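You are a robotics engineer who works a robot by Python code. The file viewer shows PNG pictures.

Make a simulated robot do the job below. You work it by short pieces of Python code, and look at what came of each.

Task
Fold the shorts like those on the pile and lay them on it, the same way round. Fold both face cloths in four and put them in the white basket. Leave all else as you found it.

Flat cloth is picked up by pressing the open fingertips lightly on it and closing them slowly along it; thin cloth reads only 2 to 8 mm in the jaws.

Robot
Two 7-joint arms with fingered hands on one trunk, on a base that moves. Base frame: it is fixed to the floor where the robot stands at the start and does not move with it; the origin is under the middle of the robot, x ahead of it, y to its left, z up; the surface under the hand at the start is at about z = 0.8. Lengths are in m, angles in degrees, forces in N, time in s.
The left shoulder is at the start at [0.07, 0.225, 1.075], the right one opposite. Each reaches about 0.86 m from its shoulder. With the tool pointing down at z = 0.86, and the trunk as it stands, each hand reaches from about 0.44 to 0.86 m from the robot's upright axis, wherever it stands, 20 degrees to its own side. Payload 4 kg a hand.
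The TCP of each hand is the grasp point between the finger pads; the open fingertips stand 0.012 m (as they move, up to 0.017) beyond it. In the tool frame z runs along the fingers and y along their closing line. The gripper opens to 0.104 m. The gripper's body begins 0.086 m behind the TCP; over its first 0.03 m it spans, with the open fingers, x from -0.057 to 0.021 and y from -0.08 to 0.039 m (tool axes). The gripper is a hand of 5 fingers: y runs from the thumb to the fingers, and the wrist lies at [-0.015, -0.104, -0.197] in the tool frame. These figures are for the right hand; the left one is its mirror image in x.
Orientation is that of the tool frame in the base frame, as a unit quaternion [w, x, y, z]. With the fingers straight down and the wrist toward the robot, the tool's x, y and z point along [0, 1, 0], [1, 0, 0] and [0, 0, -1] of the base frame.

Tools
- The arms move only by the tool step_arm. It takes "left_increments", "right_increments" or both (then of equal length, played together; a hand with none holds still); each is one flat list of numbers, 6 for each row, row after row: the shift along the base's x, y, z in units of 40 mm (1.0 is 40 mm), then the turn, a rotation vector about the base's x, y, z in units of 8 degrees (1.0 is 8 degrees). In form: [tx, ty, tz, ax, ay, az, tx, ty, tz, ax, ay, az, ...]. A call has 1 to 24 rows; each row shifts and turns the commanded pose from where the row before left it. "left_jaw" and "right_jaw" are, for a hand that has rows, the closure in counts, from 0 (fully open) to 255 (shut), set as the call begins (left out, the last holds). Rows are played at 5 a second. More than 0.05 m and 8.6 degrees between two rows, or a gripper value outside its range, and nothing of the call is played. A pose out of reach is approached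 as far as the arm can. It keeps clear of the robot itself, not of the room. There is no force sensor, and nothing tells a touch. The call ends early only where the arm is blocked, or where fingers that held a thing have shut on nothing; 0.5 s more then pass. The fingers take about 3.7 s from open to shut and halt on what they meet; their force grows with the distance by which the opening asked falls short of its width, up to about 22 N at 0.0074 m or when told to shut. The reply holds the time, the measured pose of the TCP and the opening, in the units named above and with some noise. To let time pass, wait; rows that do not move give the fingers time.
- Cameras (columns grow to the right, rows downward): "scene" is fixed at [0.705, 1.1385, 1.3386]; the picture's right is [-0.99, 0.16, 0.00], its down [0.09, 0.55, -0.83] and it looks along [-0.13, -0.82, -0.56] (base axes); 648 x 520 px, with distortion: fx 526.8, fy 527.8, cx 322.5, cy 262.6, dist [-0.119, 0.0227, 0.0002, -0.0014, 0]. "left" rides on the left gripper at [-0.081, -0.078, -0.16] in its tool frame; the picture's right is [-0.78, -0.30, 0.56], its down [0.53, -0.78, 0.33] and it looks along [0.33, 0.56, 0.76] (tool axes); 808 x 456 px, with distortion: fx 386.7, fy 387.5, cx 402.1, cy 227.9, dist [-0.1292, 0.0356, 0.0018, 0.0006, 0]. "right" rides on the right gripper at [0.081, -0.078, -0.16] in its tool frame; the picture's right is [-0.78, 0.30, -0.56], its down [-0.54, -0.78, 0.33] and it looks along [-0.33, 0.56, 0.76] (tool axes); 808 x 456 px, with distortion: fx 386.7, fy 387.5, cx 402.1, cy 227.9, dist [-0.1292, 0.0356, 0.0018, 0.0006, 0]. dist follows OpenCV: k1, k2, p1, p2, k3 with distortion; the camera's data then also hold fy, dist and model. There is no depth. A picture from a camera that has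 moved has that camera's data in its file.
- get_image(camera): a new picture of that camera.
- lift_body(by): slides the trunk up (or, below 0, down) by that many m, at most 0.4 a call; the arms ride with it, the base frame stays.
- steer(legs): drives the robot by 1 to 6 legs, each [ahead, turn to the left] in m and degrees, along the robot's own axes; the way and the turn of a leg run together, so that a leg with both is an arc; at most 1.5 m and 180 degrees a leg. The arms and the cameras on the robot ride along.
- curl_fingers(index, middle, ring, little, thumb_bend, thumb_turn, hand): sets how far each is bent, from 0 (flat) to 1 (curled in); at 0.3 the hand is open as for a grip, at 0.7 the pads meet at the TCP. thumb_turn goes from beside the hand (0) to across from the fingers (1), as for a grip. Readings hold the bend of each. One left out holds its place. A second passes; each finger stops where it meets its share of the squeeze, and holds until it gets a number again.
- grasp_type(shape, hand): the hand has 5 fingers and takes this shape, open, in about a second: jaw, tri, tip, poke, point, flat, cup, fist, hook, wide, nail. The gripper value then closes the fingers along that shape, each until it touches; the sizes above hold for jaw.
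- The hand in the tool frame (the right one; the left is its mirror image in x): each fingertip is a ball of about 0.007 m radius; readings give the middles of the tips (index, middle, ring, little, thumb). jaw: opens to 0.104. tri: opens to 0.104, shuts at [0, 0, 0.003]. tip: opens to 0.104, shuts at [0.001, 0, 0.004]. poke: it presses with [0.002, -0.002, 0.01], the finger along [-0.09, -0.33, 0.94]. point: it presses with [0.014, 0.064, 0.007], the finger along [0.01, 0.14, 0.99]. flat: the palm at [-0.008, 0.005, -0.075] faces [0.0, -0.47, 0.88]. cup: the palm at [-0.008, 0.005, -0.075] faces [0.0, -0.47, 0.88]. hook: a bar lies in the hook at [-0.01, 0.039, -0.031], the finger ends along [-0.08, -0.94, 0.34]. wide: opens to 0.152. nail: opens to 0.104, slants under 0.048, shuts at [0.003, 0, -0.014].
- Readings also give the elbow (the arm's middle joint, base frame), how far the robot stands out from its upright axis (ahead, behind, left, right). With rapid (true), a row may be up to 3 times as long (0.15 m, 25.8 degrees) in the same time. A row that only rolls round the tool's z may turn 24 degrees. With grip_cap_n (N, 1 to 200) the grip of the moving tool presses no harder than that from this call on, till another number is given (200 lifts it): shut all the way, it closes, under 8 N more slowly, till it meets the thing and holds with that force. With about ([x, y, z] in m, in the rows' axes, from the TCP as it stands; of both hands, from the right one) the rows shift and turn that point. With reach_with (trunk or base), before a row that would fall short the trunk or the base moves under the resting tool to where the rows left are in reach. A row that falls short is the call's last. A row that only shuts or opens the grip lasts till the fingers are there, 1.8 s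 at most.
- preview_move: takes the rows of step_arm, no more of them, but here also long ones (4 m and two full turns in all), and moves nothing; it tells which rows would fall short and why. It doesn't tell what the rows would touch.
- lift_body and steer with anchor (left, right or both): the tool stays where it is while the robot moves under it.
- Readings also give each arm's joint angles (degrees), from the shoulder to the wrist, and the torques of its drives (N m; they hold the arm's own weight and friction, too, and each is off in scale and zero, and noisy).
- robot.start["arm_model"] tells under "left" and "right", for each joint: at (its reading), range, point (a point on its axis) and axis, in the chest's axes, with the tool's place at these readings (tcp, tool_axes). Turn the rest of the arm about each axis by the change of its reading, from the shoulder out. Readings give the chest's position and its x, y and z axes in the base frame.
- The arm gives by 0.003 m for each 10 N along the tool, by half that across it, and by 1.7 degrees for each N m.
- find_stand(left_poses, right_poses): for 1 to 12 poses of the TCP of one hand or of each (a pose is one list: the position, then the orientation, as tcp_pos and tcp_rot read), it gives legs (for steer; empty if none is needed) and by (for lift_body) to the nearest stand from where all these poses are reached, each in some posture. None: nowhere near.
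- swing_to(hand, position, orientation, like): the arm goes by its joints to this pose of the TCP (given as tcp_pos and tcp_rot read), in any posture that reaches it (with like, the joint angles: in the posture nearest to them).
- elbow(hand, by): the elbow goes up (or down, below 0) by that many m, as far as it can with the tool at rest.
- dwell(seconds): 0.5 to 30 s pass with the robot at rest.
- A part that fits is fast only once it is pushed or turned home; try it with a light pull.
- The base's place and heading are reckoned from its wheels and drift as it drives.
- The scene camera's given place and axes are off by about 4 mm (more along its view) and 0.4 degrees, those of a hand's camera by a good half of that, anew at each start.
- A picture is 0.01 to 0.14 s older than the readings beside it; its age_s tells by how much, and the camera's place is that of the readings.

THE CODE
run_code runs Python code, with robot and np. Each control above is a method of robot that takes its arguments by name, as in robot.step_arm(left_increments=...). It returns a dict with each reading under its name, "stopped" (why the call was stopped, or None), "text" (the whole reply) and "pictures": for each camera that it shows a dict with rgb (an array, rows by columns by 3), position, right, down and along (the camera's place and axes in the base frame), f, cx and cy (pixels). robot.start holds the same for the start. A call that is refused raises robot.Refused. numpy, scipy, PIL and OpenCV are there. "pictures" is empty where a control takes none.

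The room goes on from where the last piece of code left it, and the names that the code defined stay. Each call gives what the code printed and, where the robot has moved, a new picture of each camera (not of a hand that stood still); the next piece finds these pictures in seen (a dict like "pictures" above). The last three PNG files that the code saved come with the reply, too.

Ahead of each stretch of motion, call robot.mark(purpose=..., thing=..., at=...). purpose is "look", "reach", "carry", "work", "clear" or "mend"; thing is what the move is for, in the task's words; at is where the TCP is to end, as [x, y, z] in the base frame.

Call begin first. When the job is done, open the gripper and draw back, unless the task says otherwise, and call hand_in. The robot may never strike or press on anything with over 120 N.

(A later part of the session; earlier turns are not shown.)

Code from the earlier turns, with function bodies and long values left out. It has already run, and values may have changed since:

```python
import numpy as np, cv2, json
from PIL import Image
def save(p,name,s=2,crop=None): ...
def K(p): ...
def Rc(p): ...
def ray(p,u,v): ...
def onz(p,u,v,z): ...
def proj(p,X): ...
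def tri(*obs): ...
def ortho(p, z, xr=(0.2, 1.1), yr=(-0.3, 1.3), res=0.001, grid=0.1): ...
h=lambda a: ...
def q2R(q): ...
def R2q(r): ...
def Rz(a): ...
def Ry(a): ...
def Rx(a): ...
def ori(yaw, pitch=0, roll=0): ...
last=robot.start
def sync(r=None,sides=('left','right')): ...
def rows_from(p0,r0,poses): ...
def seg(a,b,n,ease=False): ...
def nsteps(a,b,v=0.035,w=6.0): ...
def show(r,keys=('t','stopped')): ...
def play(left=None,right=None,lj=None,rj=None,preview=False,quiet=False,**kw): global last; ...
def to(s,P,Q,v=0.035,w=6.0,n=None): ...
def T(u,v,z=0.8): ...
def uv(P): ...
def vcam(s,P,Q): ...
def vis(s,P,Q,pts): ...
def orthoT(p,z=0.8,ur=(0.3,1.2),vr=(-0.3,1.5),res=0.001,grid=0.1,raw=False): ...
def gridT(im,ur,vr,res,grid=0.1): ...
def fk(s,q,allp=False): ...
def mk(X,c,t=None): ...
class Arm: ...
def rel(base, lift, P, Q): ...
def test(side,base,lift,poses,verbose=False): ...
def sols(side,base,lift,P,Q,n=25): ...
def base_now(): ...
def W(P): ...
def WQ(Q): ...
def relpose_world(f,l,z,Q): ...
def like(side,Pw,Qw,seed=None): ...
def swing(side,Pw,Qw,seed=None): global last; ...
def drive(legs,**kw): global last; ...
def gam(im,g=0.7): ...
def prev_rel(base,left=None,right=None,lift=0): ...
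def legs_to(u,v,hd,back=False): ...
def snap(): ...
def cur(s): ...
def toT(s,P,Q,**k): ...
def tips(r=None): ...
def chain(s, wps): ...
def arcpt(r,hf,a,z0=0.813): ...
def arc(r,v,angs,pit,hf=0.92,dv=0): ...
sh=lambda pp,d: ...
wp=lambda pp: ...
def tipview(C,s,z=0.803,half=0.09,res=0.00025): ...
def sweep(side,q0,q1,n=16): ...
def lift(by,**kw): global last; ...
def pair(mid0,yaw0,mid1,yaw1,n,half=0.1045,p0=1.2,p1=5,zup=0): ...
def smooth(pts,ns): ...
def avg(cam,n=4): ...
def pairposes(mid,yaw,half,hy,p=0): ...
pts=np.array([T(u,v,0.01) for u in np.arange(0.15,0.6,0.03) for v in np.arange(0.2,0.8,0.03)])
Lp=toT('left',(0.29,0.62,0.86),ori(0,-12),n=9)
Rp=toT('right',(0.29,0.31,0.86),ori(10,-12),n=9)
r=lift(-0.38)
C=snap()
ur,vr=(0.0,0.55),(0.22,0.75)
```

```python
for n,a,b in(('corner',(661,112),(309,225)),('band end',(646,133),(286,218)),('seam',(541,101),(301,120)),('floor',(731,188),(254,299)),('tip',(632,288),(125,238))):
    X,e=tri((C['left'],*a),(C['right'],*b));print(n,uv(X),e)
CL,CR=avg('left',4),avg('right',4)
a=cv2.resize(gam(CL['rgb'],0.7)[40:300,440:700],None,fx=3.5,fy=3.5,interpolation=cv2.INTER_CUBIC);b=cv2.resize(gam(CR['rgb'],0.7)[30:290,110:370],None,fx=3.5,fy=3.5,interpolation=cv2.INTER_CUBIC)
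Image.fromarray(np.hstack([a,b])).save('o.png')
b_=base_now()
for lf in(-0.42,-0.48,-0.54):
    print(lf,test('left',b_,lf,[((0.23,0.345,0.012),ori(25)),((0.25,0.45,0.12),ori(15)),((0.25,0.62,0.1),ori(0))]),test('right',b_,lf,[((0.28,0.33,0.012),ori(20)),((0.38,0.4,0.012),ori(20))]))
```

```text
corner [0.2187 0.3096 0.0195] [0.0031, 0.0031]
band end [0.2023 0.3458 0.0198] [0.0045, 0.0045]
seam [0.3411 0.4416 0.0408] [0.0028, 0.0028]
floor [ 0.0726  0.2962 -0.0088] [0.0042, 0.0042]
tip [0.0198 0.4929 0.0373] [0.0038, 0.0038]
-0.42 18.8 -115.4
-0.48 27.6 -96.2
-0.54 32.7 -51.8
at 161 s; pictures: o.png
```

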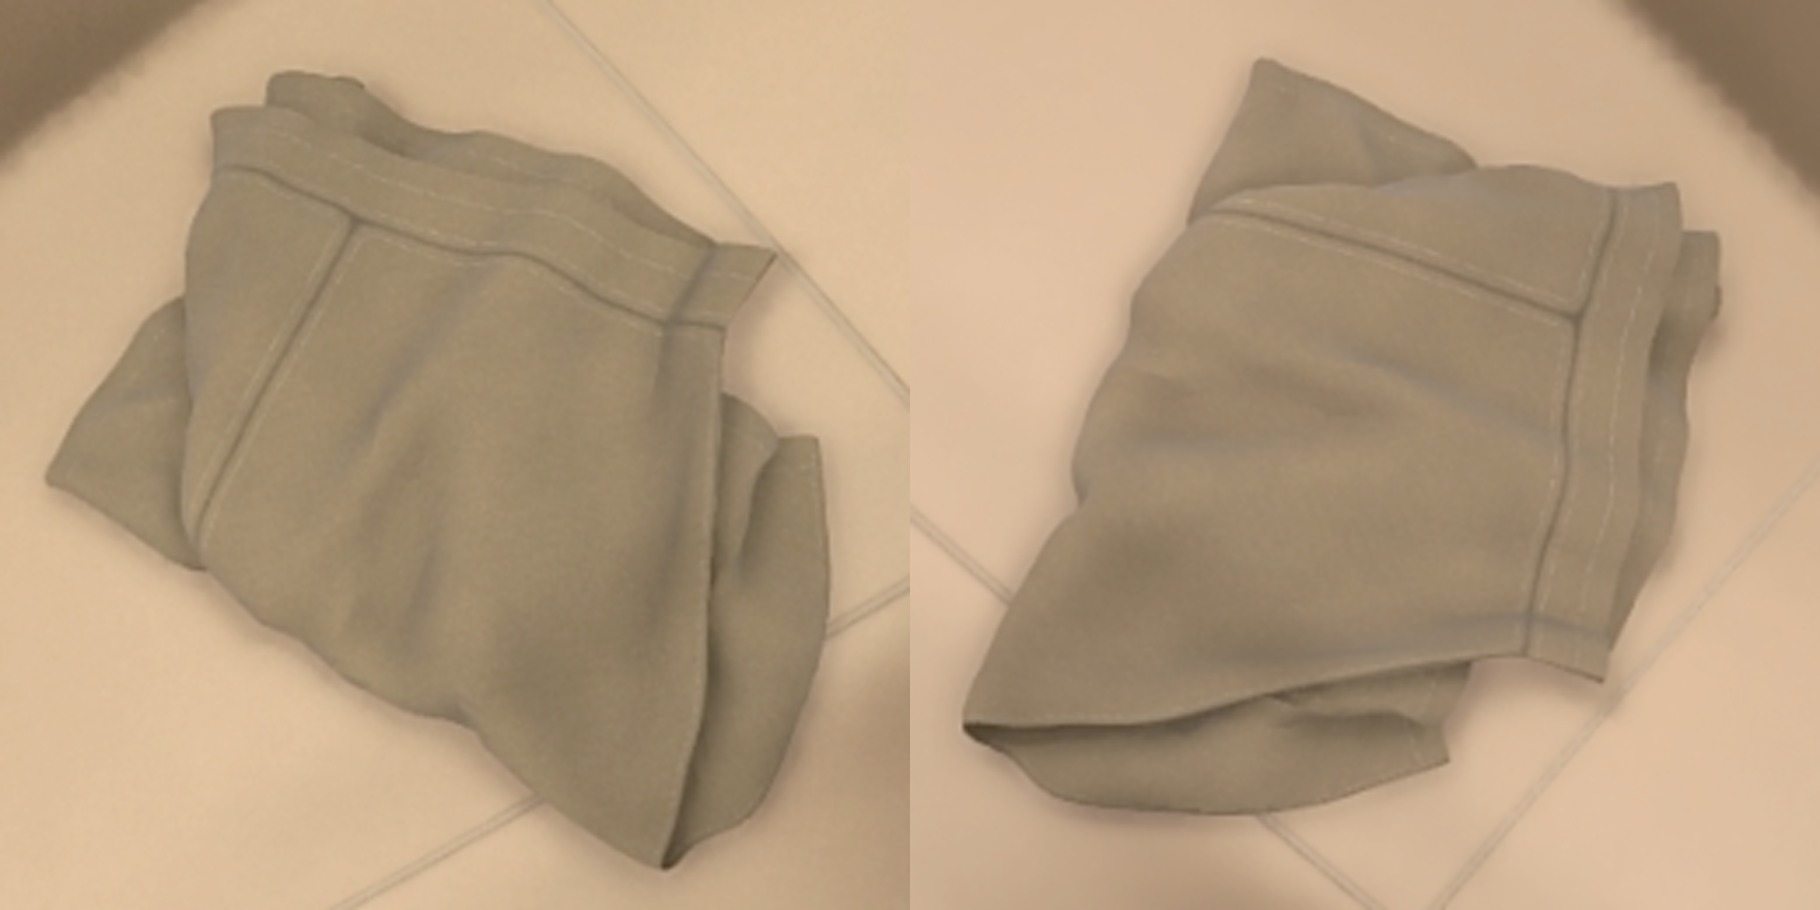

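```python
r=lift(-0.35)
QL=ori(40,10)
Lp=chain('left',[((0.15,0.45,0.12),ori(20,0),5),((0.212,0.338,0.07),QL,5)])
Rp=chain('right',[((0.16,0.12,0.14),ori(25,5),10)])
r=play(left=Lp,right=Rp,preview=True)
if 'every row is in reach' in r['text']:
    r=play(left=Lp,right=Rp,lj=140,rj=150);tips();C=snap()
    Image.fromarray(tipview(C,'left',0.02)).save('o.png')
```

```text
t 165.3 stopped None base [-0.3667, 0.1958, 17.0] chest [-0.3682, 0.1932, 0.5651]
  left [-0.0657, 0.6046, 0.1307] err [0. 0. 0.] rot err 0.0 w 0.051 q [57.6, 71.6, -96.8, 117.0, 36.0, -48.3, 63.5] elb [-0.357, 0.752, 0.497]
  right [0.0016, 0.3019, 0.1319] err [0. 0. 0.] rot err 0.0 w 0.051 q [51.3, 22.8, -92.0, 112.0, 25.3, -85.9, 86.3] elb [0.028, -0.036, 0.369]
every row is in reach
left fingertips at the last pose, as now bent (base frame): [[0.159, 0.398, 0.071], [0.145, 0.408, 0.071], [0.132, 0.419, 0.075], [0.121, 0.427, 0.087], [0.114, 0.35, 0.061]]
right fingertips at the last pose, as now bent (base frame): [[0.153, 0.176, 0.138], [0.163, 0.163, 0.138], [0.173, 0.15, 0.142], [0.183, 0.138, 0.154], [0.104, 0.132, 0.133]]
t 167.8 stopped None base [-0.3667, 0.1958, 17.0] chest [-0.3681, 0.1931, 0.5647]
  left [0.1337, 0.3754, 0.0701] err [-0.0008 -0.0002  0.0001] rot err 0.3 w 0.0469 q [47.5, 6.0, -90.6, 73.4, 6.0, -92.6, 113.9] elb [-0.138, 0.513, 0.342]
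  right [0.1301, 0.1511, 0.1392] err [-0.0004 -0.0005 -0.0008] rot err 0.1 w 0.0415 q [53.8, 57.9, -94.4, 116.2, 12.8, -44.9, 70.0] elb [-0.01, -0.214, 0.45]
  left tool [[-0.006, 0.03, 0.0033], [0.0108, 0.0298, 0.0044], [0.0281, 0.0313, -0.0007], [0.042, 0.0324, -0.0118], [0.0007, -0.0307, 0.0023]] 
    T [[0.2382, 0.3526, 0.072], [0.2274, 0.3655, 0.071], [0.2168, 0.3792, 0.0763], [0.2073, 0.3893, 0.0875], [0.1878, 0.3194, 0.0625]] 
    bend [0.52, 0.52, 0.52, 0.52, 0.52, 1.0] tq [13.46, -2.94, 3.71, 3.14, -0.85, -0.41, 0.0]
  right tool [[0.0055, 0.0285, 0.0045], [-0.0116, 0.0274, 0.004], [-0.0274, 0.0289, -0.0001], [-0.0431, 0.0307, -0.0119], [0.0004, -0.0287, 0.0029]] 
    T [[0.1833, 0.1368, 0.1373], [0.1895, 0.1208, 0.1377], [0.1972, 0.1069, 0.1419], [0.2044, 0.093, 0.1538], [0.1337, 0.1081, 0.1337]] 
    bend [0.53, 0.54, 0.53, 0.53, 0.54, 1.0] tq [8.0, 3.92, 9.29, 3.81, -0.62, 0.19, 0.05]
at 168 s; pictures: scene, right, left, o.png
```

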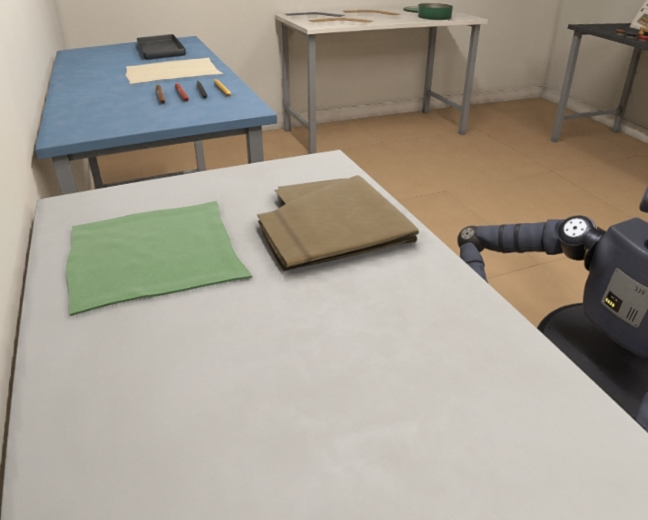

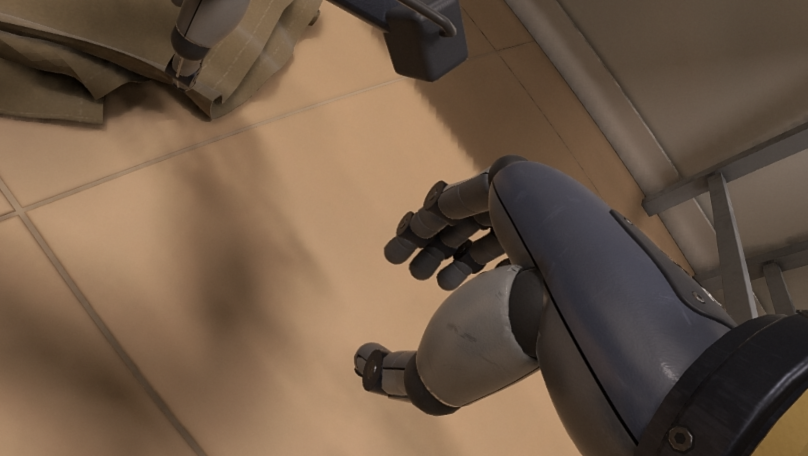

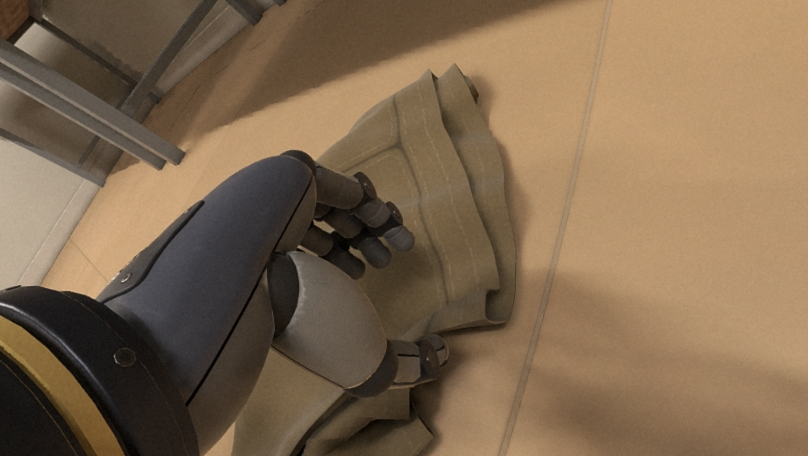

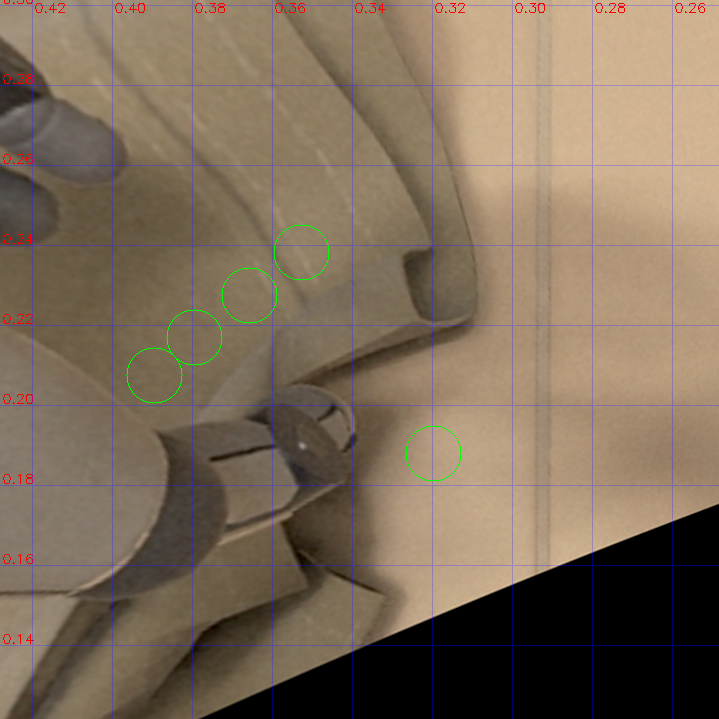

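```python
CL,CR=avg('left',6),avg('right',6)
save(gam(CL['rgb'],0.6),'l.png',7,(380,220,560,380));save(gam(CR['rgb'],0.6),'r.png',6,(90,0,340,150))
save(gam(CL['rgb'],0.6),'l2.png',6,(360,40,560,240))
```

```text
at 168 s; pictures: l.png, r.png, l2.png
```

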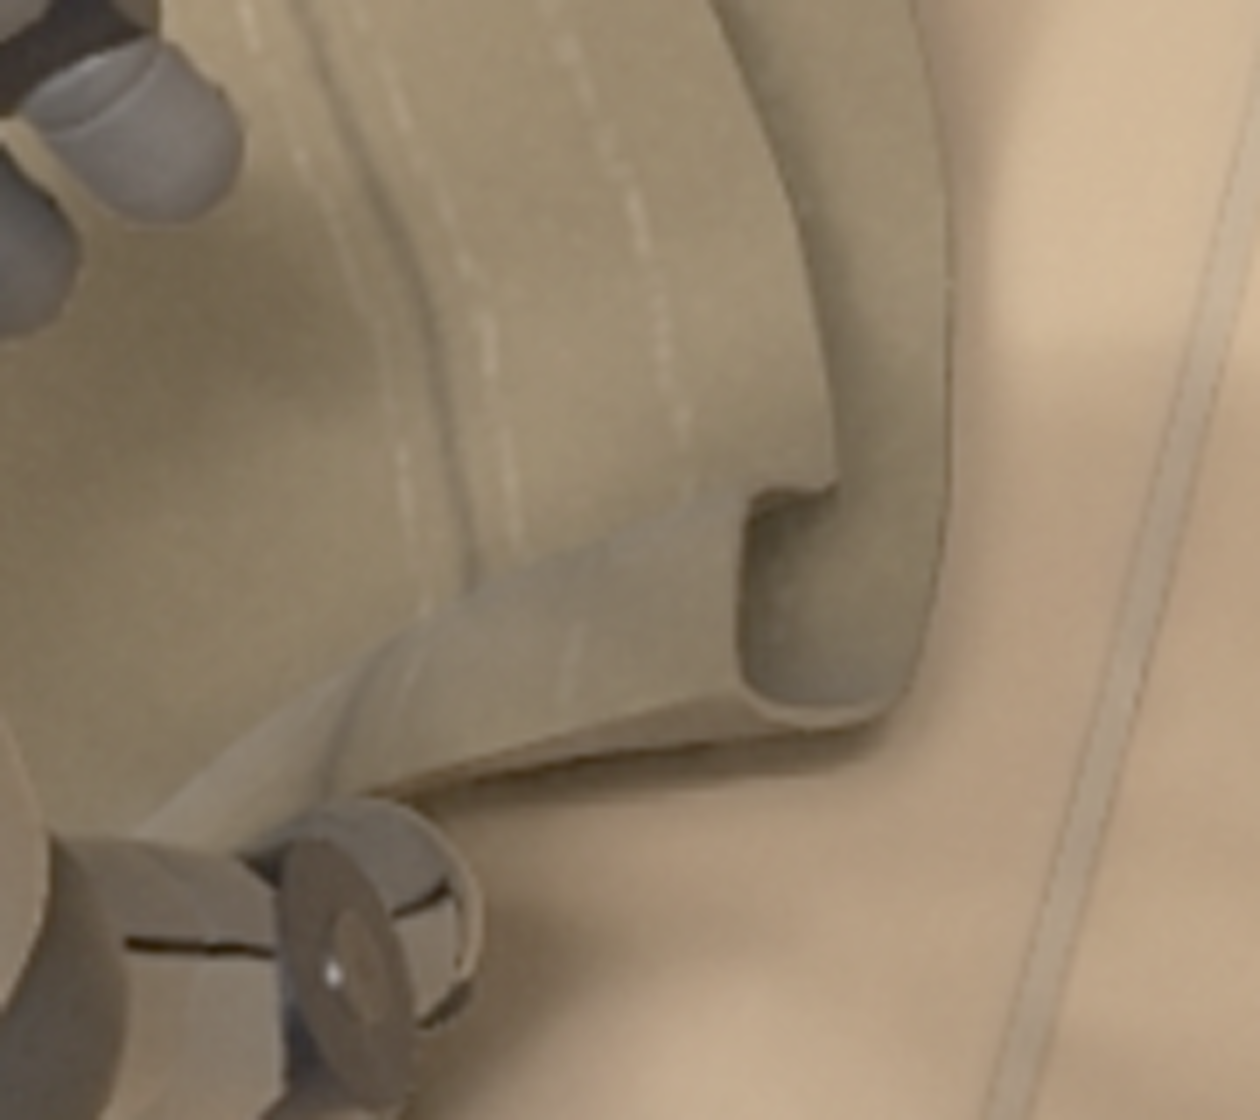

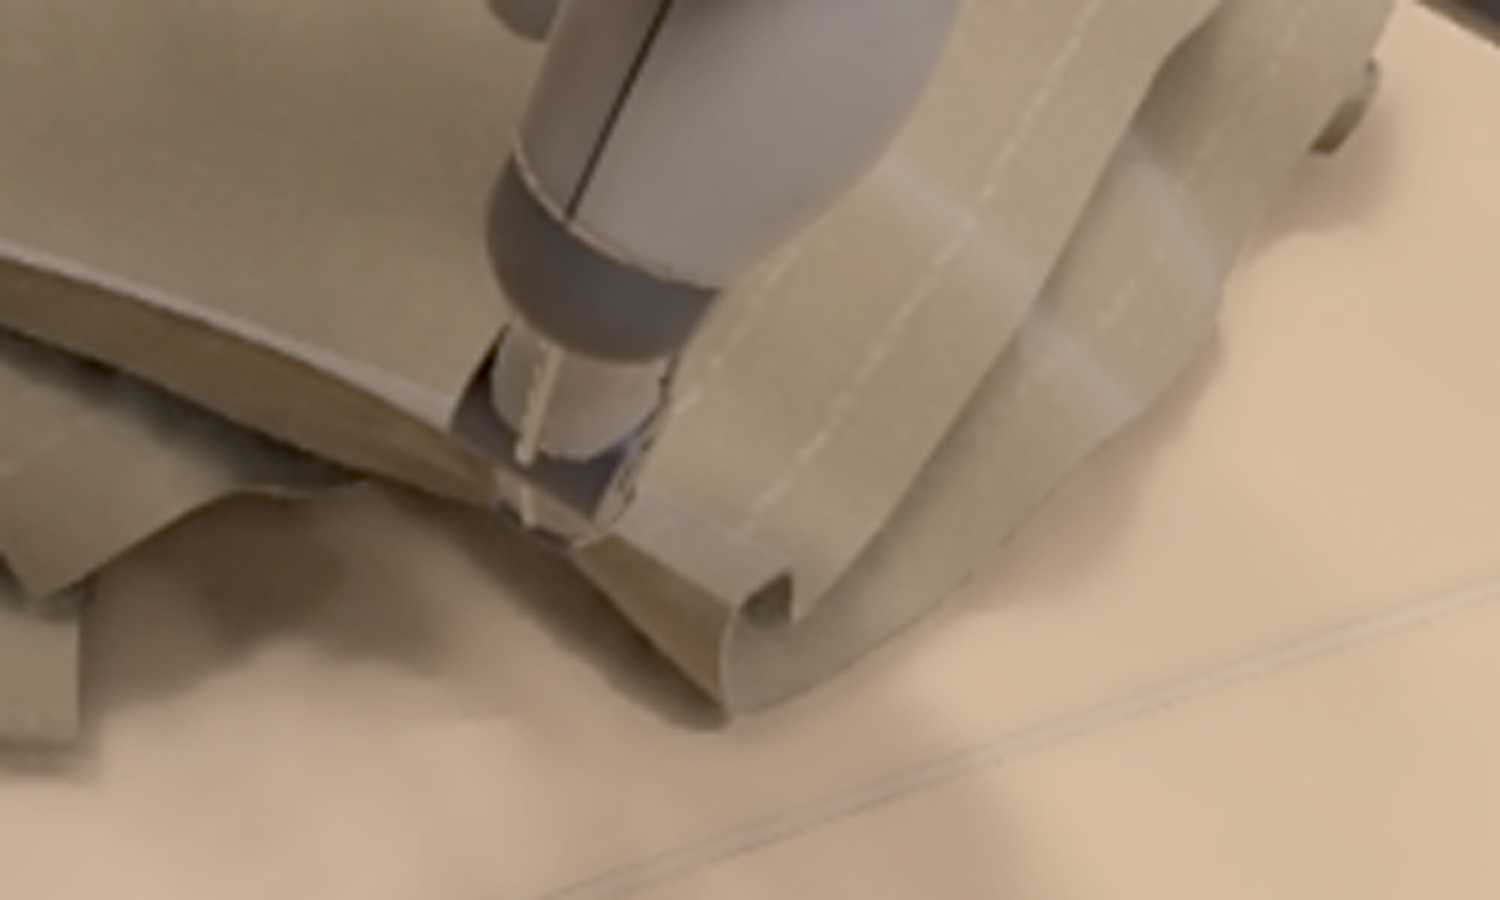

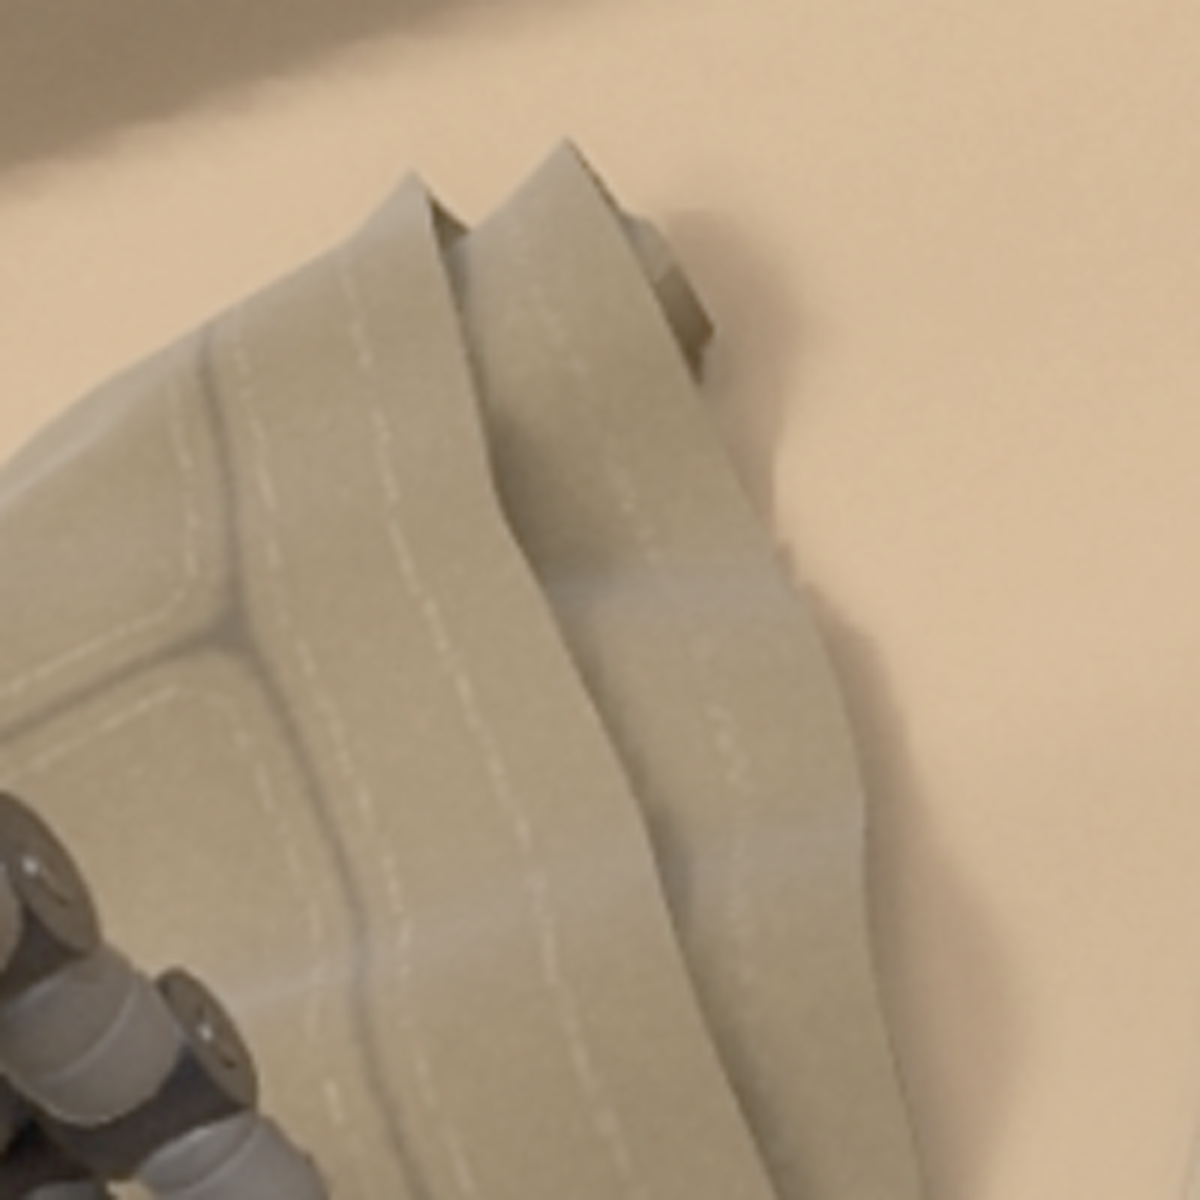

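```python
QL=ori(30,7)
r=play(left=chain('left',[((0.228,0.338,0.035),QL,3),((0.228,0.338,0.0165),QL,3)]));tips()
r=play(left=chain('left',[((0.238,0.344,0.0165),QL,7),((0.238,0.344,0.0165),QL,3)]),lj=255);tips()
r=play(left=chain('left',[((0.245,0.35,0.05),QL,3),((0.33,0.47,0.19),ori(15,8),6)]),right=chain('right',[((0.15,0.2,0.17),ori(35,0),9)]))
C=snap()
```

```text
t 169.4 stopped None base [-0.3667, 0.1958, 17.0] chest [-0.3681, 0.1931, 0.5647]
  left [0.1496, 0.3797, 0.0152] err [-0.0005  0.0006 -0.0013] rot err 0.4 w 0.0469 q [45.6, 5.6, -92.2, 63.4, 5.1, -75.5, 108.4] elb [-0.144, 0.509, 0.333]
  right [0.1298, 0.1513, 0.139] err [-0.0007 -0.0003 -0.001 ] rot err 0.2 w 0.0415 q [53.8, 57.8, -94.4, 116.2, 12.8, -45.0, 70.0] elb [-0.01, -0.214, 0.45]
  left tool [[-0.006, 0.03, 0.0033], [0.0108, 0.0298, 0.0044], [0.0281, 0.0313, -0.0007], [0.042, 0.0324, -0.0118], [0.0007, -0.0307, 0.0023]] 
    T [[0.2567, 0.3487, 0.0155], [0.2482, 0.3632, 0.0145], [0.2403, 0.3786, 0.0199], [0.2331, 0.3904, 0.0311], [0.2012, 0.3241, 0.0092]] 
    bend [0.52, 0.52, 0.52, 0.52, 0.52, 1.0] tq [13.58, -2.47, 3.61, 3.69, -0.88, -0.33, 0.07]
  right tool [[0.0055, 0.0285, 0.0045], [-0.0116, 0.0274, 0.004], [-0.0274, 0.0289, -0.0001], [-0.0431, 0.0307, -0.0119], [0.0004, -0.0287, 0.0029]] 
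    T [[0.1831, 0.137, 0.1371], [0.1892, 0.121, 0.1375], [0.1969, 0.1071, 0.1417], [0.2041, 0.0932, 0.1536], [0.1334, 0.1084, 0.1335]] 
    bend [0.53, 0.54, 0.53, 0.53, 0.54, 1.0] tq [9.25, 4.8, 8.77, 4.35, -0.61, 0.4, -0.05]
t 171.9 stopped None base [-0.3667, 0.1958, 17.0] chest [-0.3682, 0.1931, 0.5649]
  left [0.1577, 0.3867, 0.0157] err [-0.0009 -0.0004 -0.0008] rot err 0.4 w 0.0 q [46.7, 5.5, -92.9, 61.8, 6.4, -73.9, 108.2] elb [-0.14, 0.509, 0.338]
  right [0.1298, 0.1513, 0.1389] err [-0.0007 -0.0003 -0.0011] rot err 0.2 w 0.0415 q [53.8, 57.8, -94.4, 116.2, 12.8, -45.0, 70.1] elb [-0.01, -0.214, 0.45]
  left tool [[-0.0073, 0.0052, 0.0056], [0.0109, 0.0024, 0.0049], [0.0279, 0.0001, -0.0002], [0.0433, 0.0019, -0.0118], [0.0001, -0.0097, 0.0044]] 
    T [[0.2458, 0.3405, 0.0107], [0.2341, 0.3548, 0.0112], [0.2231, 0.368, 0.0161], [0.2157, 0.3814, 0.0279], [0.2291, 0.3393, 0.0102]] 
    bend [0.69, 0.71, 0.72, 0.72, 0.7, 1.0] tq [13.51, -2.13, 3.46, 2.98, -0.79, -0.18, 0.02]
  right tool [[0.0055, 0.0285, 0.0045], [-0.0116, 0.0274, 0.004], [-0.0274, 0.0289, -0.0001], [-0.0431, 0.0307, -0.0119], [0.0004, -0.0287, 0.0029]] 
    T [[0.1831, 0.137, 0.137], [0.1892, 0.121, 0.1374], [0.1969, 0.1071, 0.1416], [0.2041, 0.0932, 0.1535], [0.1334, 0.1084, 0.1334]] 
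    bend [0.53, 0.54, 0.53, 0.53, 0.54, 1.0] tq [9.08, 4.14, 9.24, 3.89, -0.54, 0.32, -0.04]
t 174.2 stopped None base [-0.3667, 0.1958, 17.0] chest [-0.3681, 0.1932, 0.5644]
  left [0.2204, 0.5302, 0.1891] err [-0.001   0.0003 -0.0009] rot err 0.2 w 0.0 q [65.3, 30.5, -87.2, 82.9, 24.6, -63.8, 80.4] elb [-0.154, 0.65, 0.442]
  right [0.1032, 0.2269, 0.1688] err [-0.0004 -0.0006 -0.0012] rot err 0.4 w 0.0415 q [63.2, 46.8, -97.2, 116.7, 28.1, -52.1, 59.6] elb [0.034, -0.157, 0.454]
at 175 s; pictures: scene, right, left
```

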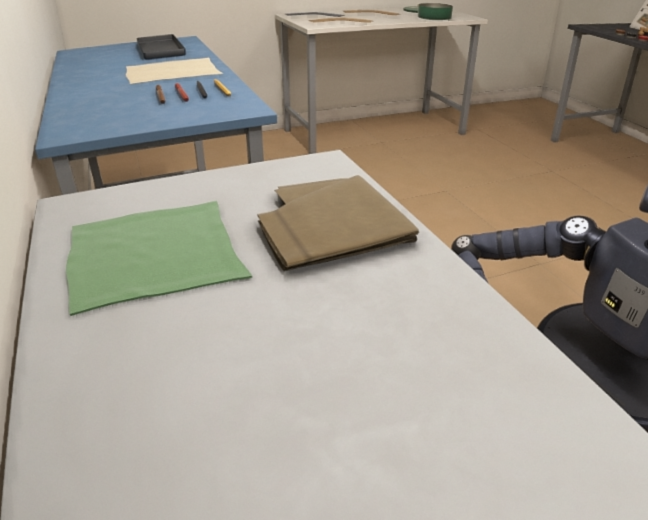

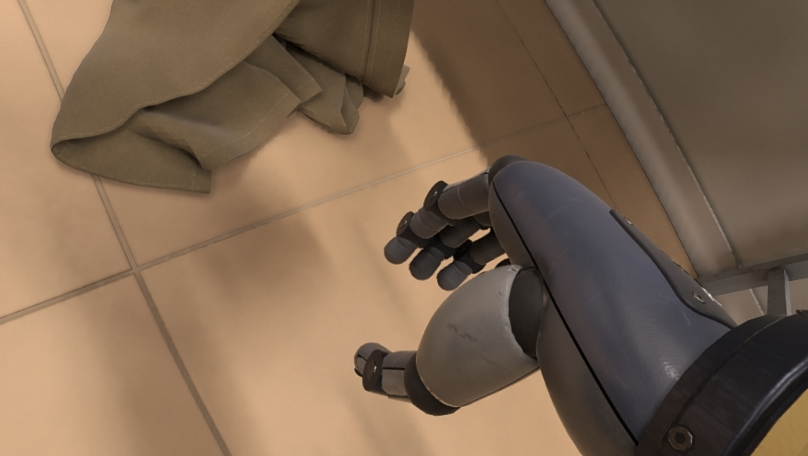

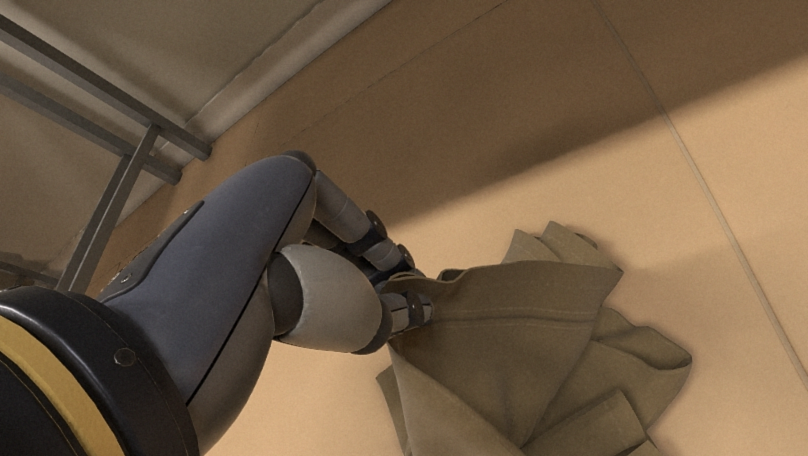

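```python
Lp=chain('left',[((0.32,0.56,0.33),ori(10,12),5),((0.30,0.72,0.33),ori(0,12),5)])
Rp=chain('right',[((0.13,0.27,0.2),ori(55,15),10)])
r=play(left=Lp,right=Rp,preview=True)
if 'every row is in reach' in r['text']:
    r=play(left=Lp,right=Rp)
    CL,CR=avg('left',3),avg('right',3);save(gam(CL['rgb'],0.6),'l.png',2);save(gam(CR['rgb'],0.6),'r.png',2)
```

```text
every row is in reach
left fingertips at the last pose, as now bent (base frame): [[0.144, 0.766, 0.325], [0.139, 0.778, 0.324], [0.132, 0.795, 0.329], [0.128, 0.81, 0.341], [0.13, 0.766, 0.323]]
right fingertips at the last pose, as now bent (base frame): [[0.074, 0.32, 0.202], [0.089, 0.313, 0.202], [0.104, 0.307, 0.206], [0.118, 0.299, 0.218], [0.058, 0.266, 0.188]]
t 177.7 stopped None base [-0.3667, 0.1958, 17.0] chest [-0.3681, 0.1933, 0.5659]
  left [0.1375, 0.7681, 0.329] err [-0.0009  0.0005 -0.001 ] rot err 0.2 w 0.0 q [75.3, 66.9, -81.7, 87.9, 64.7, -38.4, 26.6] elb [-0.315, 0.754, 0.531]
  right [0.068, 0.2912, 0.1986] err [-0.001  -0.0004 -0.0014] rot err 0.2 w 0.0415 q [60.7, 45.9, -96.7, 118.7, 18.5, -34.5, 51.7] elb [0.031, -0.154, 0.445]
at 178 s; pictures: scene, right, left, l.png, r.png
```

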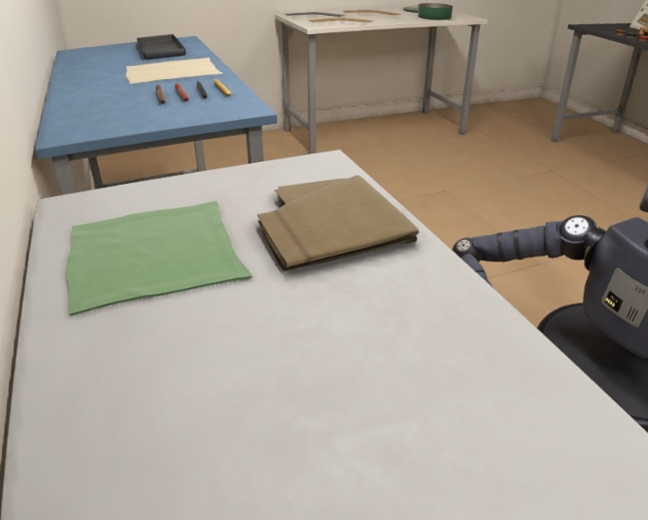

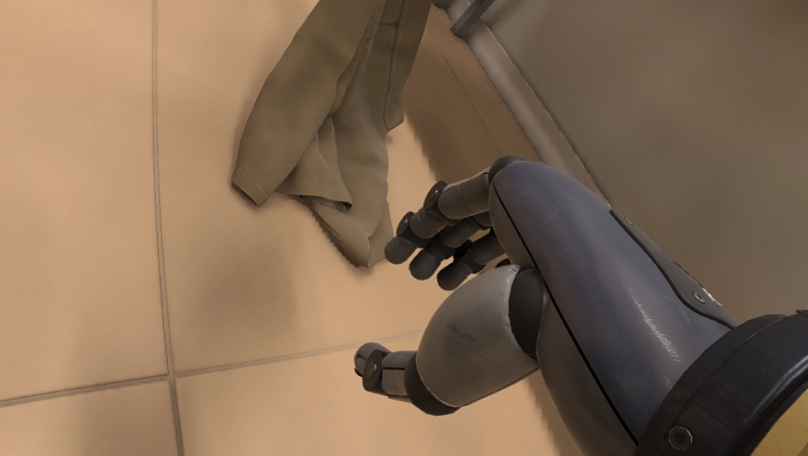

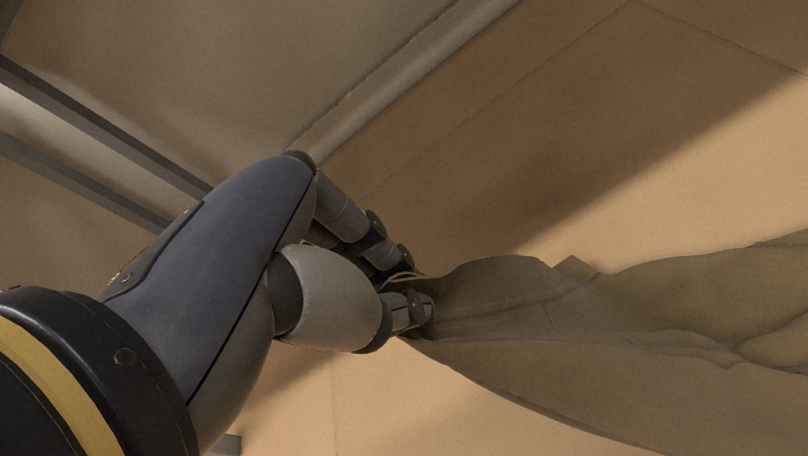

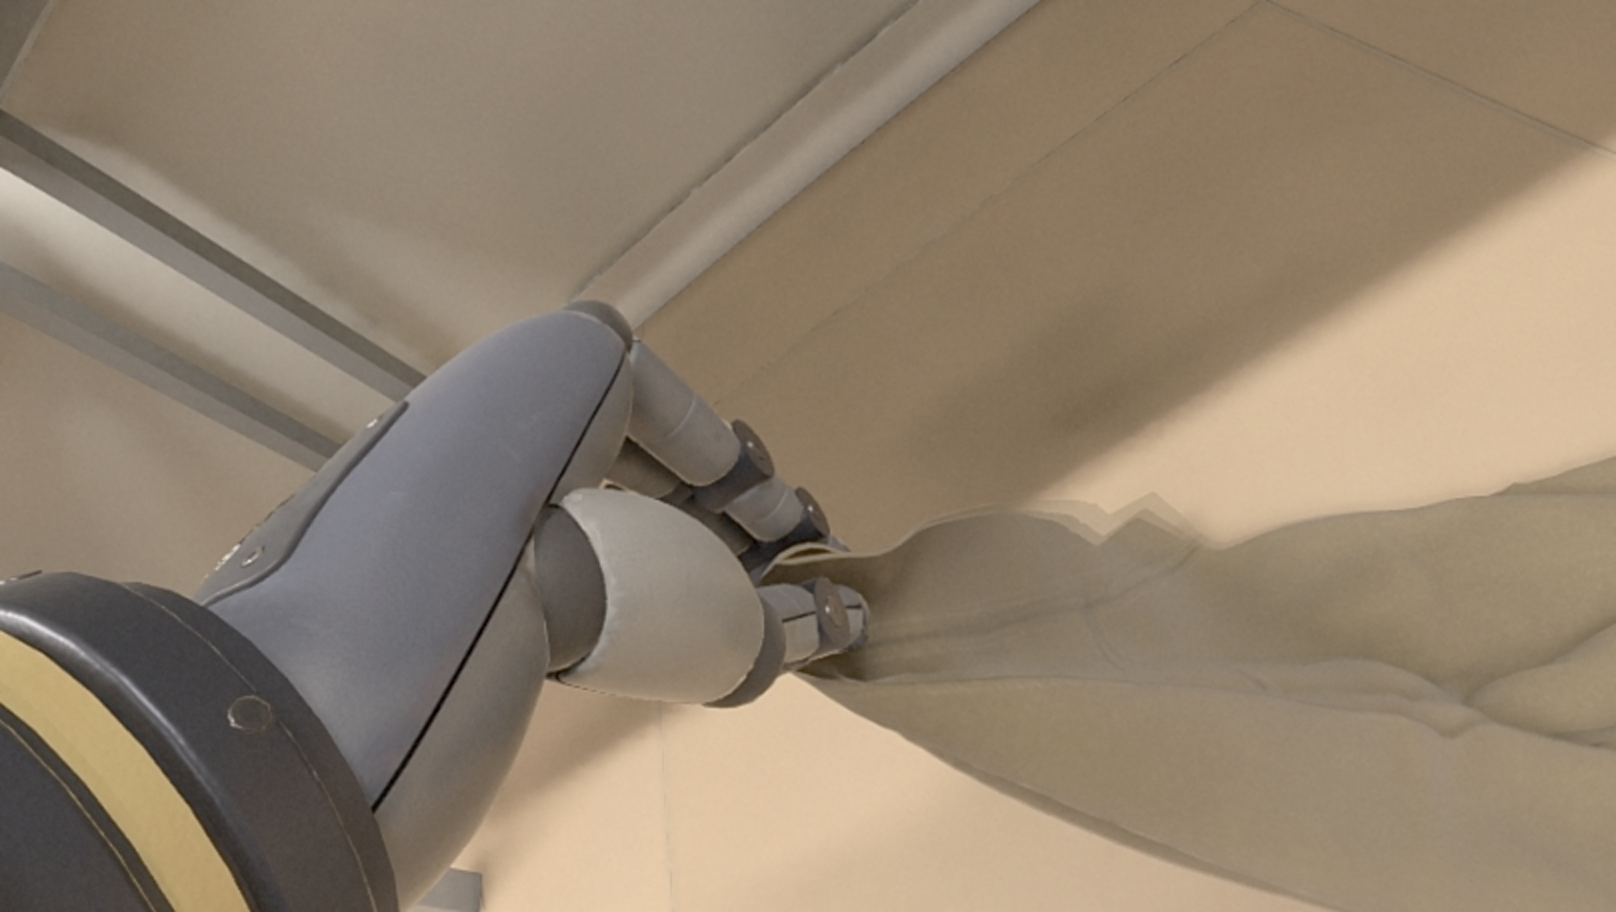

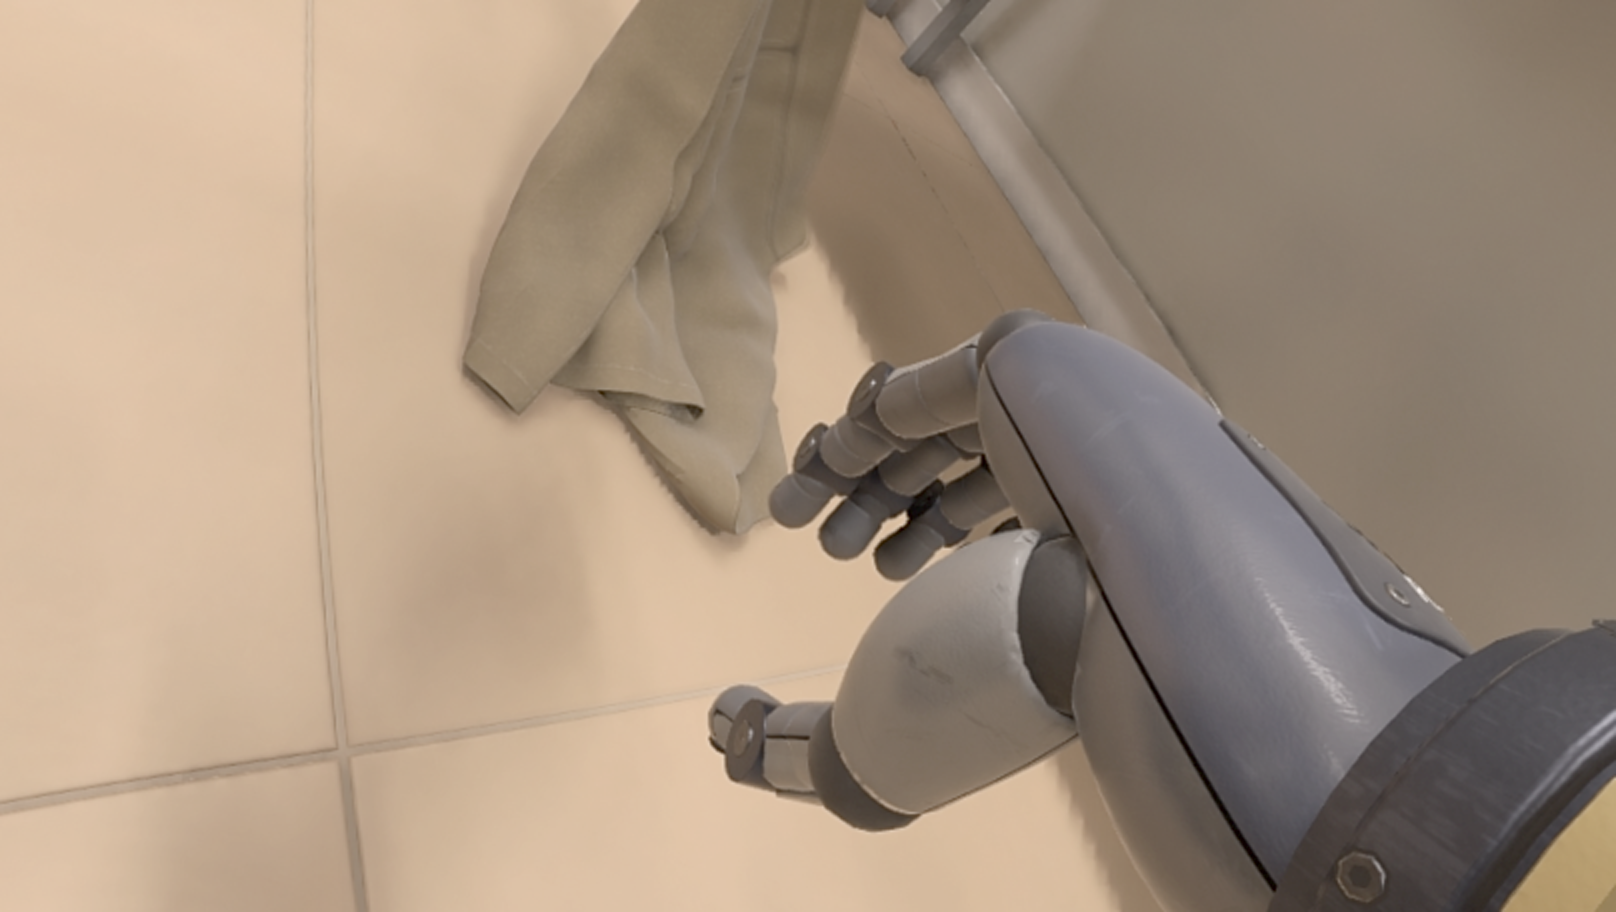

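```python
C=snap()
a=cv2.resize(gam(C['left']['rgb'],0.55)[200:360,480:700],None,fx=4,fy=4,interpolation=cv2.INTER_CUBIC);b=cv2.resize(gam(C['right']['rgb'],0.6)[30:190,300:460],None,fx=4,fy=4,interpolation=cv2.INTER_CUBIC)
Image.fromarray(np.hstack([a,b])).save('o.png')
X,e=tri((C['left'],574,252),(C['right'],403,121));print(uv(X),e)
X,e=tri((C['left'],603,272),(C['right'],387,131));print(uv(X),e)
```

```text
[0.4521 0.6481 0.0382] [0.0042, 0.0042]
[0.4213 0.632  0.0195] [0.003, 0.003]
at 180 s; pictures: o.png
```

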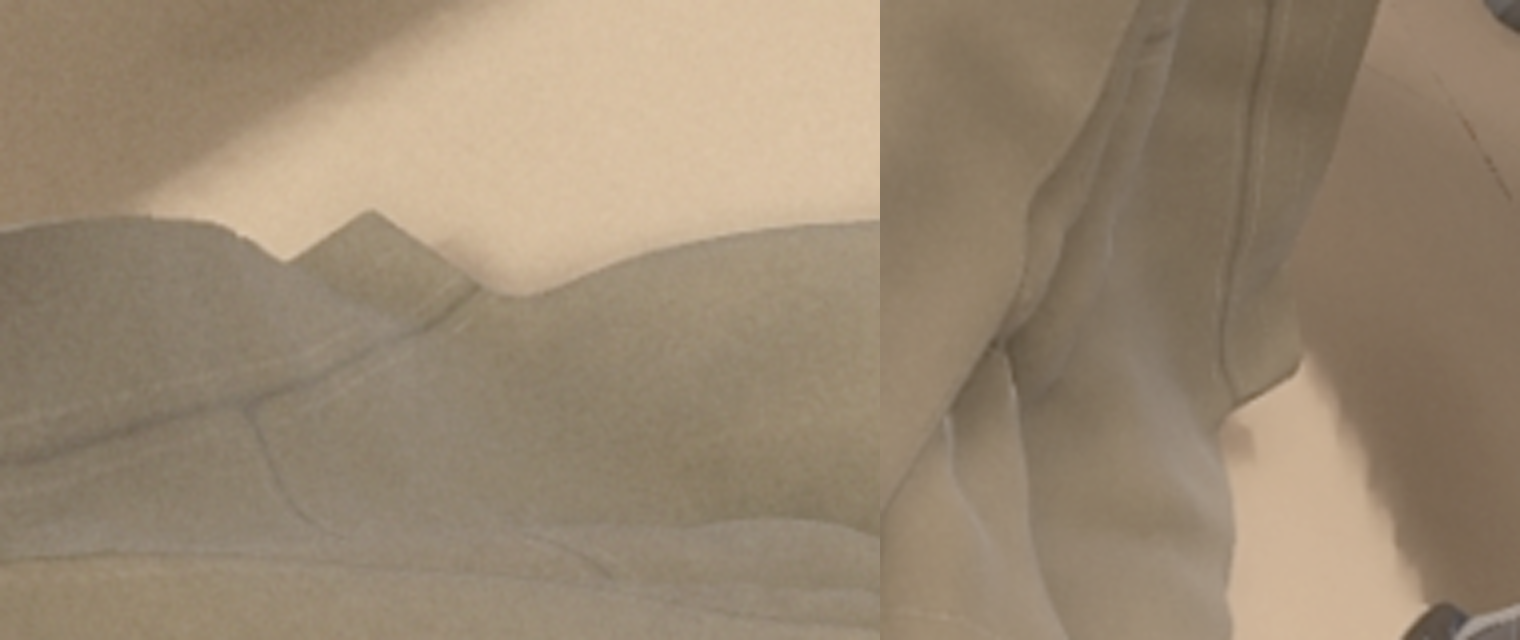

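```python
import inspect
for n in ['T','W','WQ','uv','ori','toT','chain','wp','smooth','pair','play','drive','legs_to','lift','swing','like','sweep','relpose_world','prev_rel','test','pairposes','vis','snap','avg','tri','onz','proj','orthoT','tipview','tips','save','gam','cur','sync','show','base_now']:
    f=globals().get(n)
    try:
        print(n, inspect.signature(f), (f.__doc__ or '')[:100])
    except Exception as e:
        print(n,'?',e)
print(last['text'])
```

```text
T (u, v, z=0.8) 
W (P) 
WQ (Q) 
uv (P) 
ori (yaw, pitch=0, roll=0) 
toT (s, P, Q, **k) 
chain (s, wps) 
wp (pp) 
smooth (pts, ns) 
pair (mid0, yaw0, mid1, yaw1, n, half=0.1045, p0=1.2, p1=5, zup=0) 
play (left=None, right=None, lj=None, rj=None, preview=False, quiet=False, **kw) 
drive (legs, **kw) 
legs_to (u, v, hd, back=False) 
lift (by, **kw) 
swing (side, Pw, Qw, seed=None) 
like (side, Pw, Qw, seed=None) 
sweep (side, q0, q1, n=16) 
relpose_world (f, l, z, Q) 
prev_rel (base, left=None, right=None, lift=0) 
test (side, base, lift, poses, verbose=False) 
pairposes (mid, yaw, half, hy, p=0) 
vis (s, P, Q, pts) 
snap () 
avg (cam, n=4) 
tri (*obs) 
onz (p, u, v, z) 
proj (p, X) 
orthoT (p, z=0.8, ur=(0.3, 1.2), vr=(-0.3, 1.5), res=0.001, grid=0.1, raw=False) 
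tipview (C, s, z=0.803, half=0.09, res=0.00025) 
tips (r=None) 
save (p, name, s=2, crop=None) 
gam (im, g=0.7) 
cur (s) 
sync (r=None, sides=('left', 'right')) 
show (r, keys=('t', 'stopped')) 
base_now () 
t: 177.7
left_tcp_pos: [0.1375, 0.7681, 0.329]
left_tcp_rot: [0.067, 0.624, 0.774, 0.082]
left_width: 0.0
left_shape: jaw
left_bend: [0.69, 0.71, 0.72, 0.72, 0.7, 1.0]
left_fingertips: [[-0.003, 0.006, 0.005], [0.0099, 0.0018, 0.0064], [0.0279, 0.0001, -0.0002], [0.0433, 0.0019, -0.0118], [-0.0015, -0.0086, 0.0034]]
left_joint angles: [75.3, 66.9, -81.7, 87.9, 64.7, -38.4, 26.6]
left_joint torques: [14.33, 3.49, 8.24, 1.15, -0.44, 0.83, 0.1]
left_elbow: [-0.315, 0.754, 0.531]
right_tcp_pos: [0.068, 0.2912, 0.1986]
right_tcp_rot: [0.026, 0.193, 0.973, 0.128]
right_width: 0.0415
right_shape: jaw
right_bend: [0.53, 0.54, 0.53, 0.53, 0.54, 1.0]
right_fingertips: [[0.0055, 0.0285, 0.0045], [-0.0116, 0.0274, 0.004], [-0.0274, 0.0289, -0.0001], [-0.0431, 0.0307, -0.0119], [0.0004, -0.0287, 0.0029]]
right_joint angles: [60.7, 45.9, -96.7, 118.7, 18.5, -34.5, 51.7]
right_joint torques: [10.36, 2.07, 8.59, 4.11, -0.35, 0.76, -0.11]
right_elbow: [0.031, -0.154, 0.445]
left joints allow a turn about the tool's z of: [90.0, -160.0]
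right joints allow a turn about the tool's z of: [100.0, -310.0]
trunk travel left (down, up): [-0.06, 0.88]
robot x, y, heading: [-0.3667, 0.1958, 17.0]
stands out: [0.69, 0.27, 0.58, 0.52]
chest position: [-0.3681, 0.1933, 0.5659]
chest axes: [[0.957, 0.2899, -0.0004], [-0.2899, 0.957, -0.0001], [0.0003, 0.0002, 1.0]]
at 180 s; pictures: none, as the robot has not moved
```

```python
S=snap()
print(type(S), S.keys() if isinstance(S,dict) else None)
for k in ['scene','left','right']:
    save(S[k],k+'_a',s=1.5)
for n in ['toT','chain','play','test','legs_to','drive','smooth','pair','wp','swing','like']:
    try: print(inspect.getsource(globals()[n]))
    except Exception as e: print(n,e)
```

```text
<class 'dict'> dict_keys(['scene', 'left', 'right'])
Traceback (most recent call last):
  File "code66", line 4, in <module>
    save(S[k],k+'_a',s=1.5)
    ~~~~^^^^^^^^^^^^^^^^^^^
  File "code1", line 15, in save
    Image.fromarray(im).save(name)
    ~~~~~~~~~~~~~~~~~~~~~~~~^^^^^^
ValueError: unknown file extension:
at 180 s; pictures: none, as the robot has not moved
```

```python
for k in ['scene','left','right']:
    save(S[k],k+'_a.png',s=1.5)
```

```text
at 180 s; pictures: scene_a.png, left_a.png, right_a.png
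```

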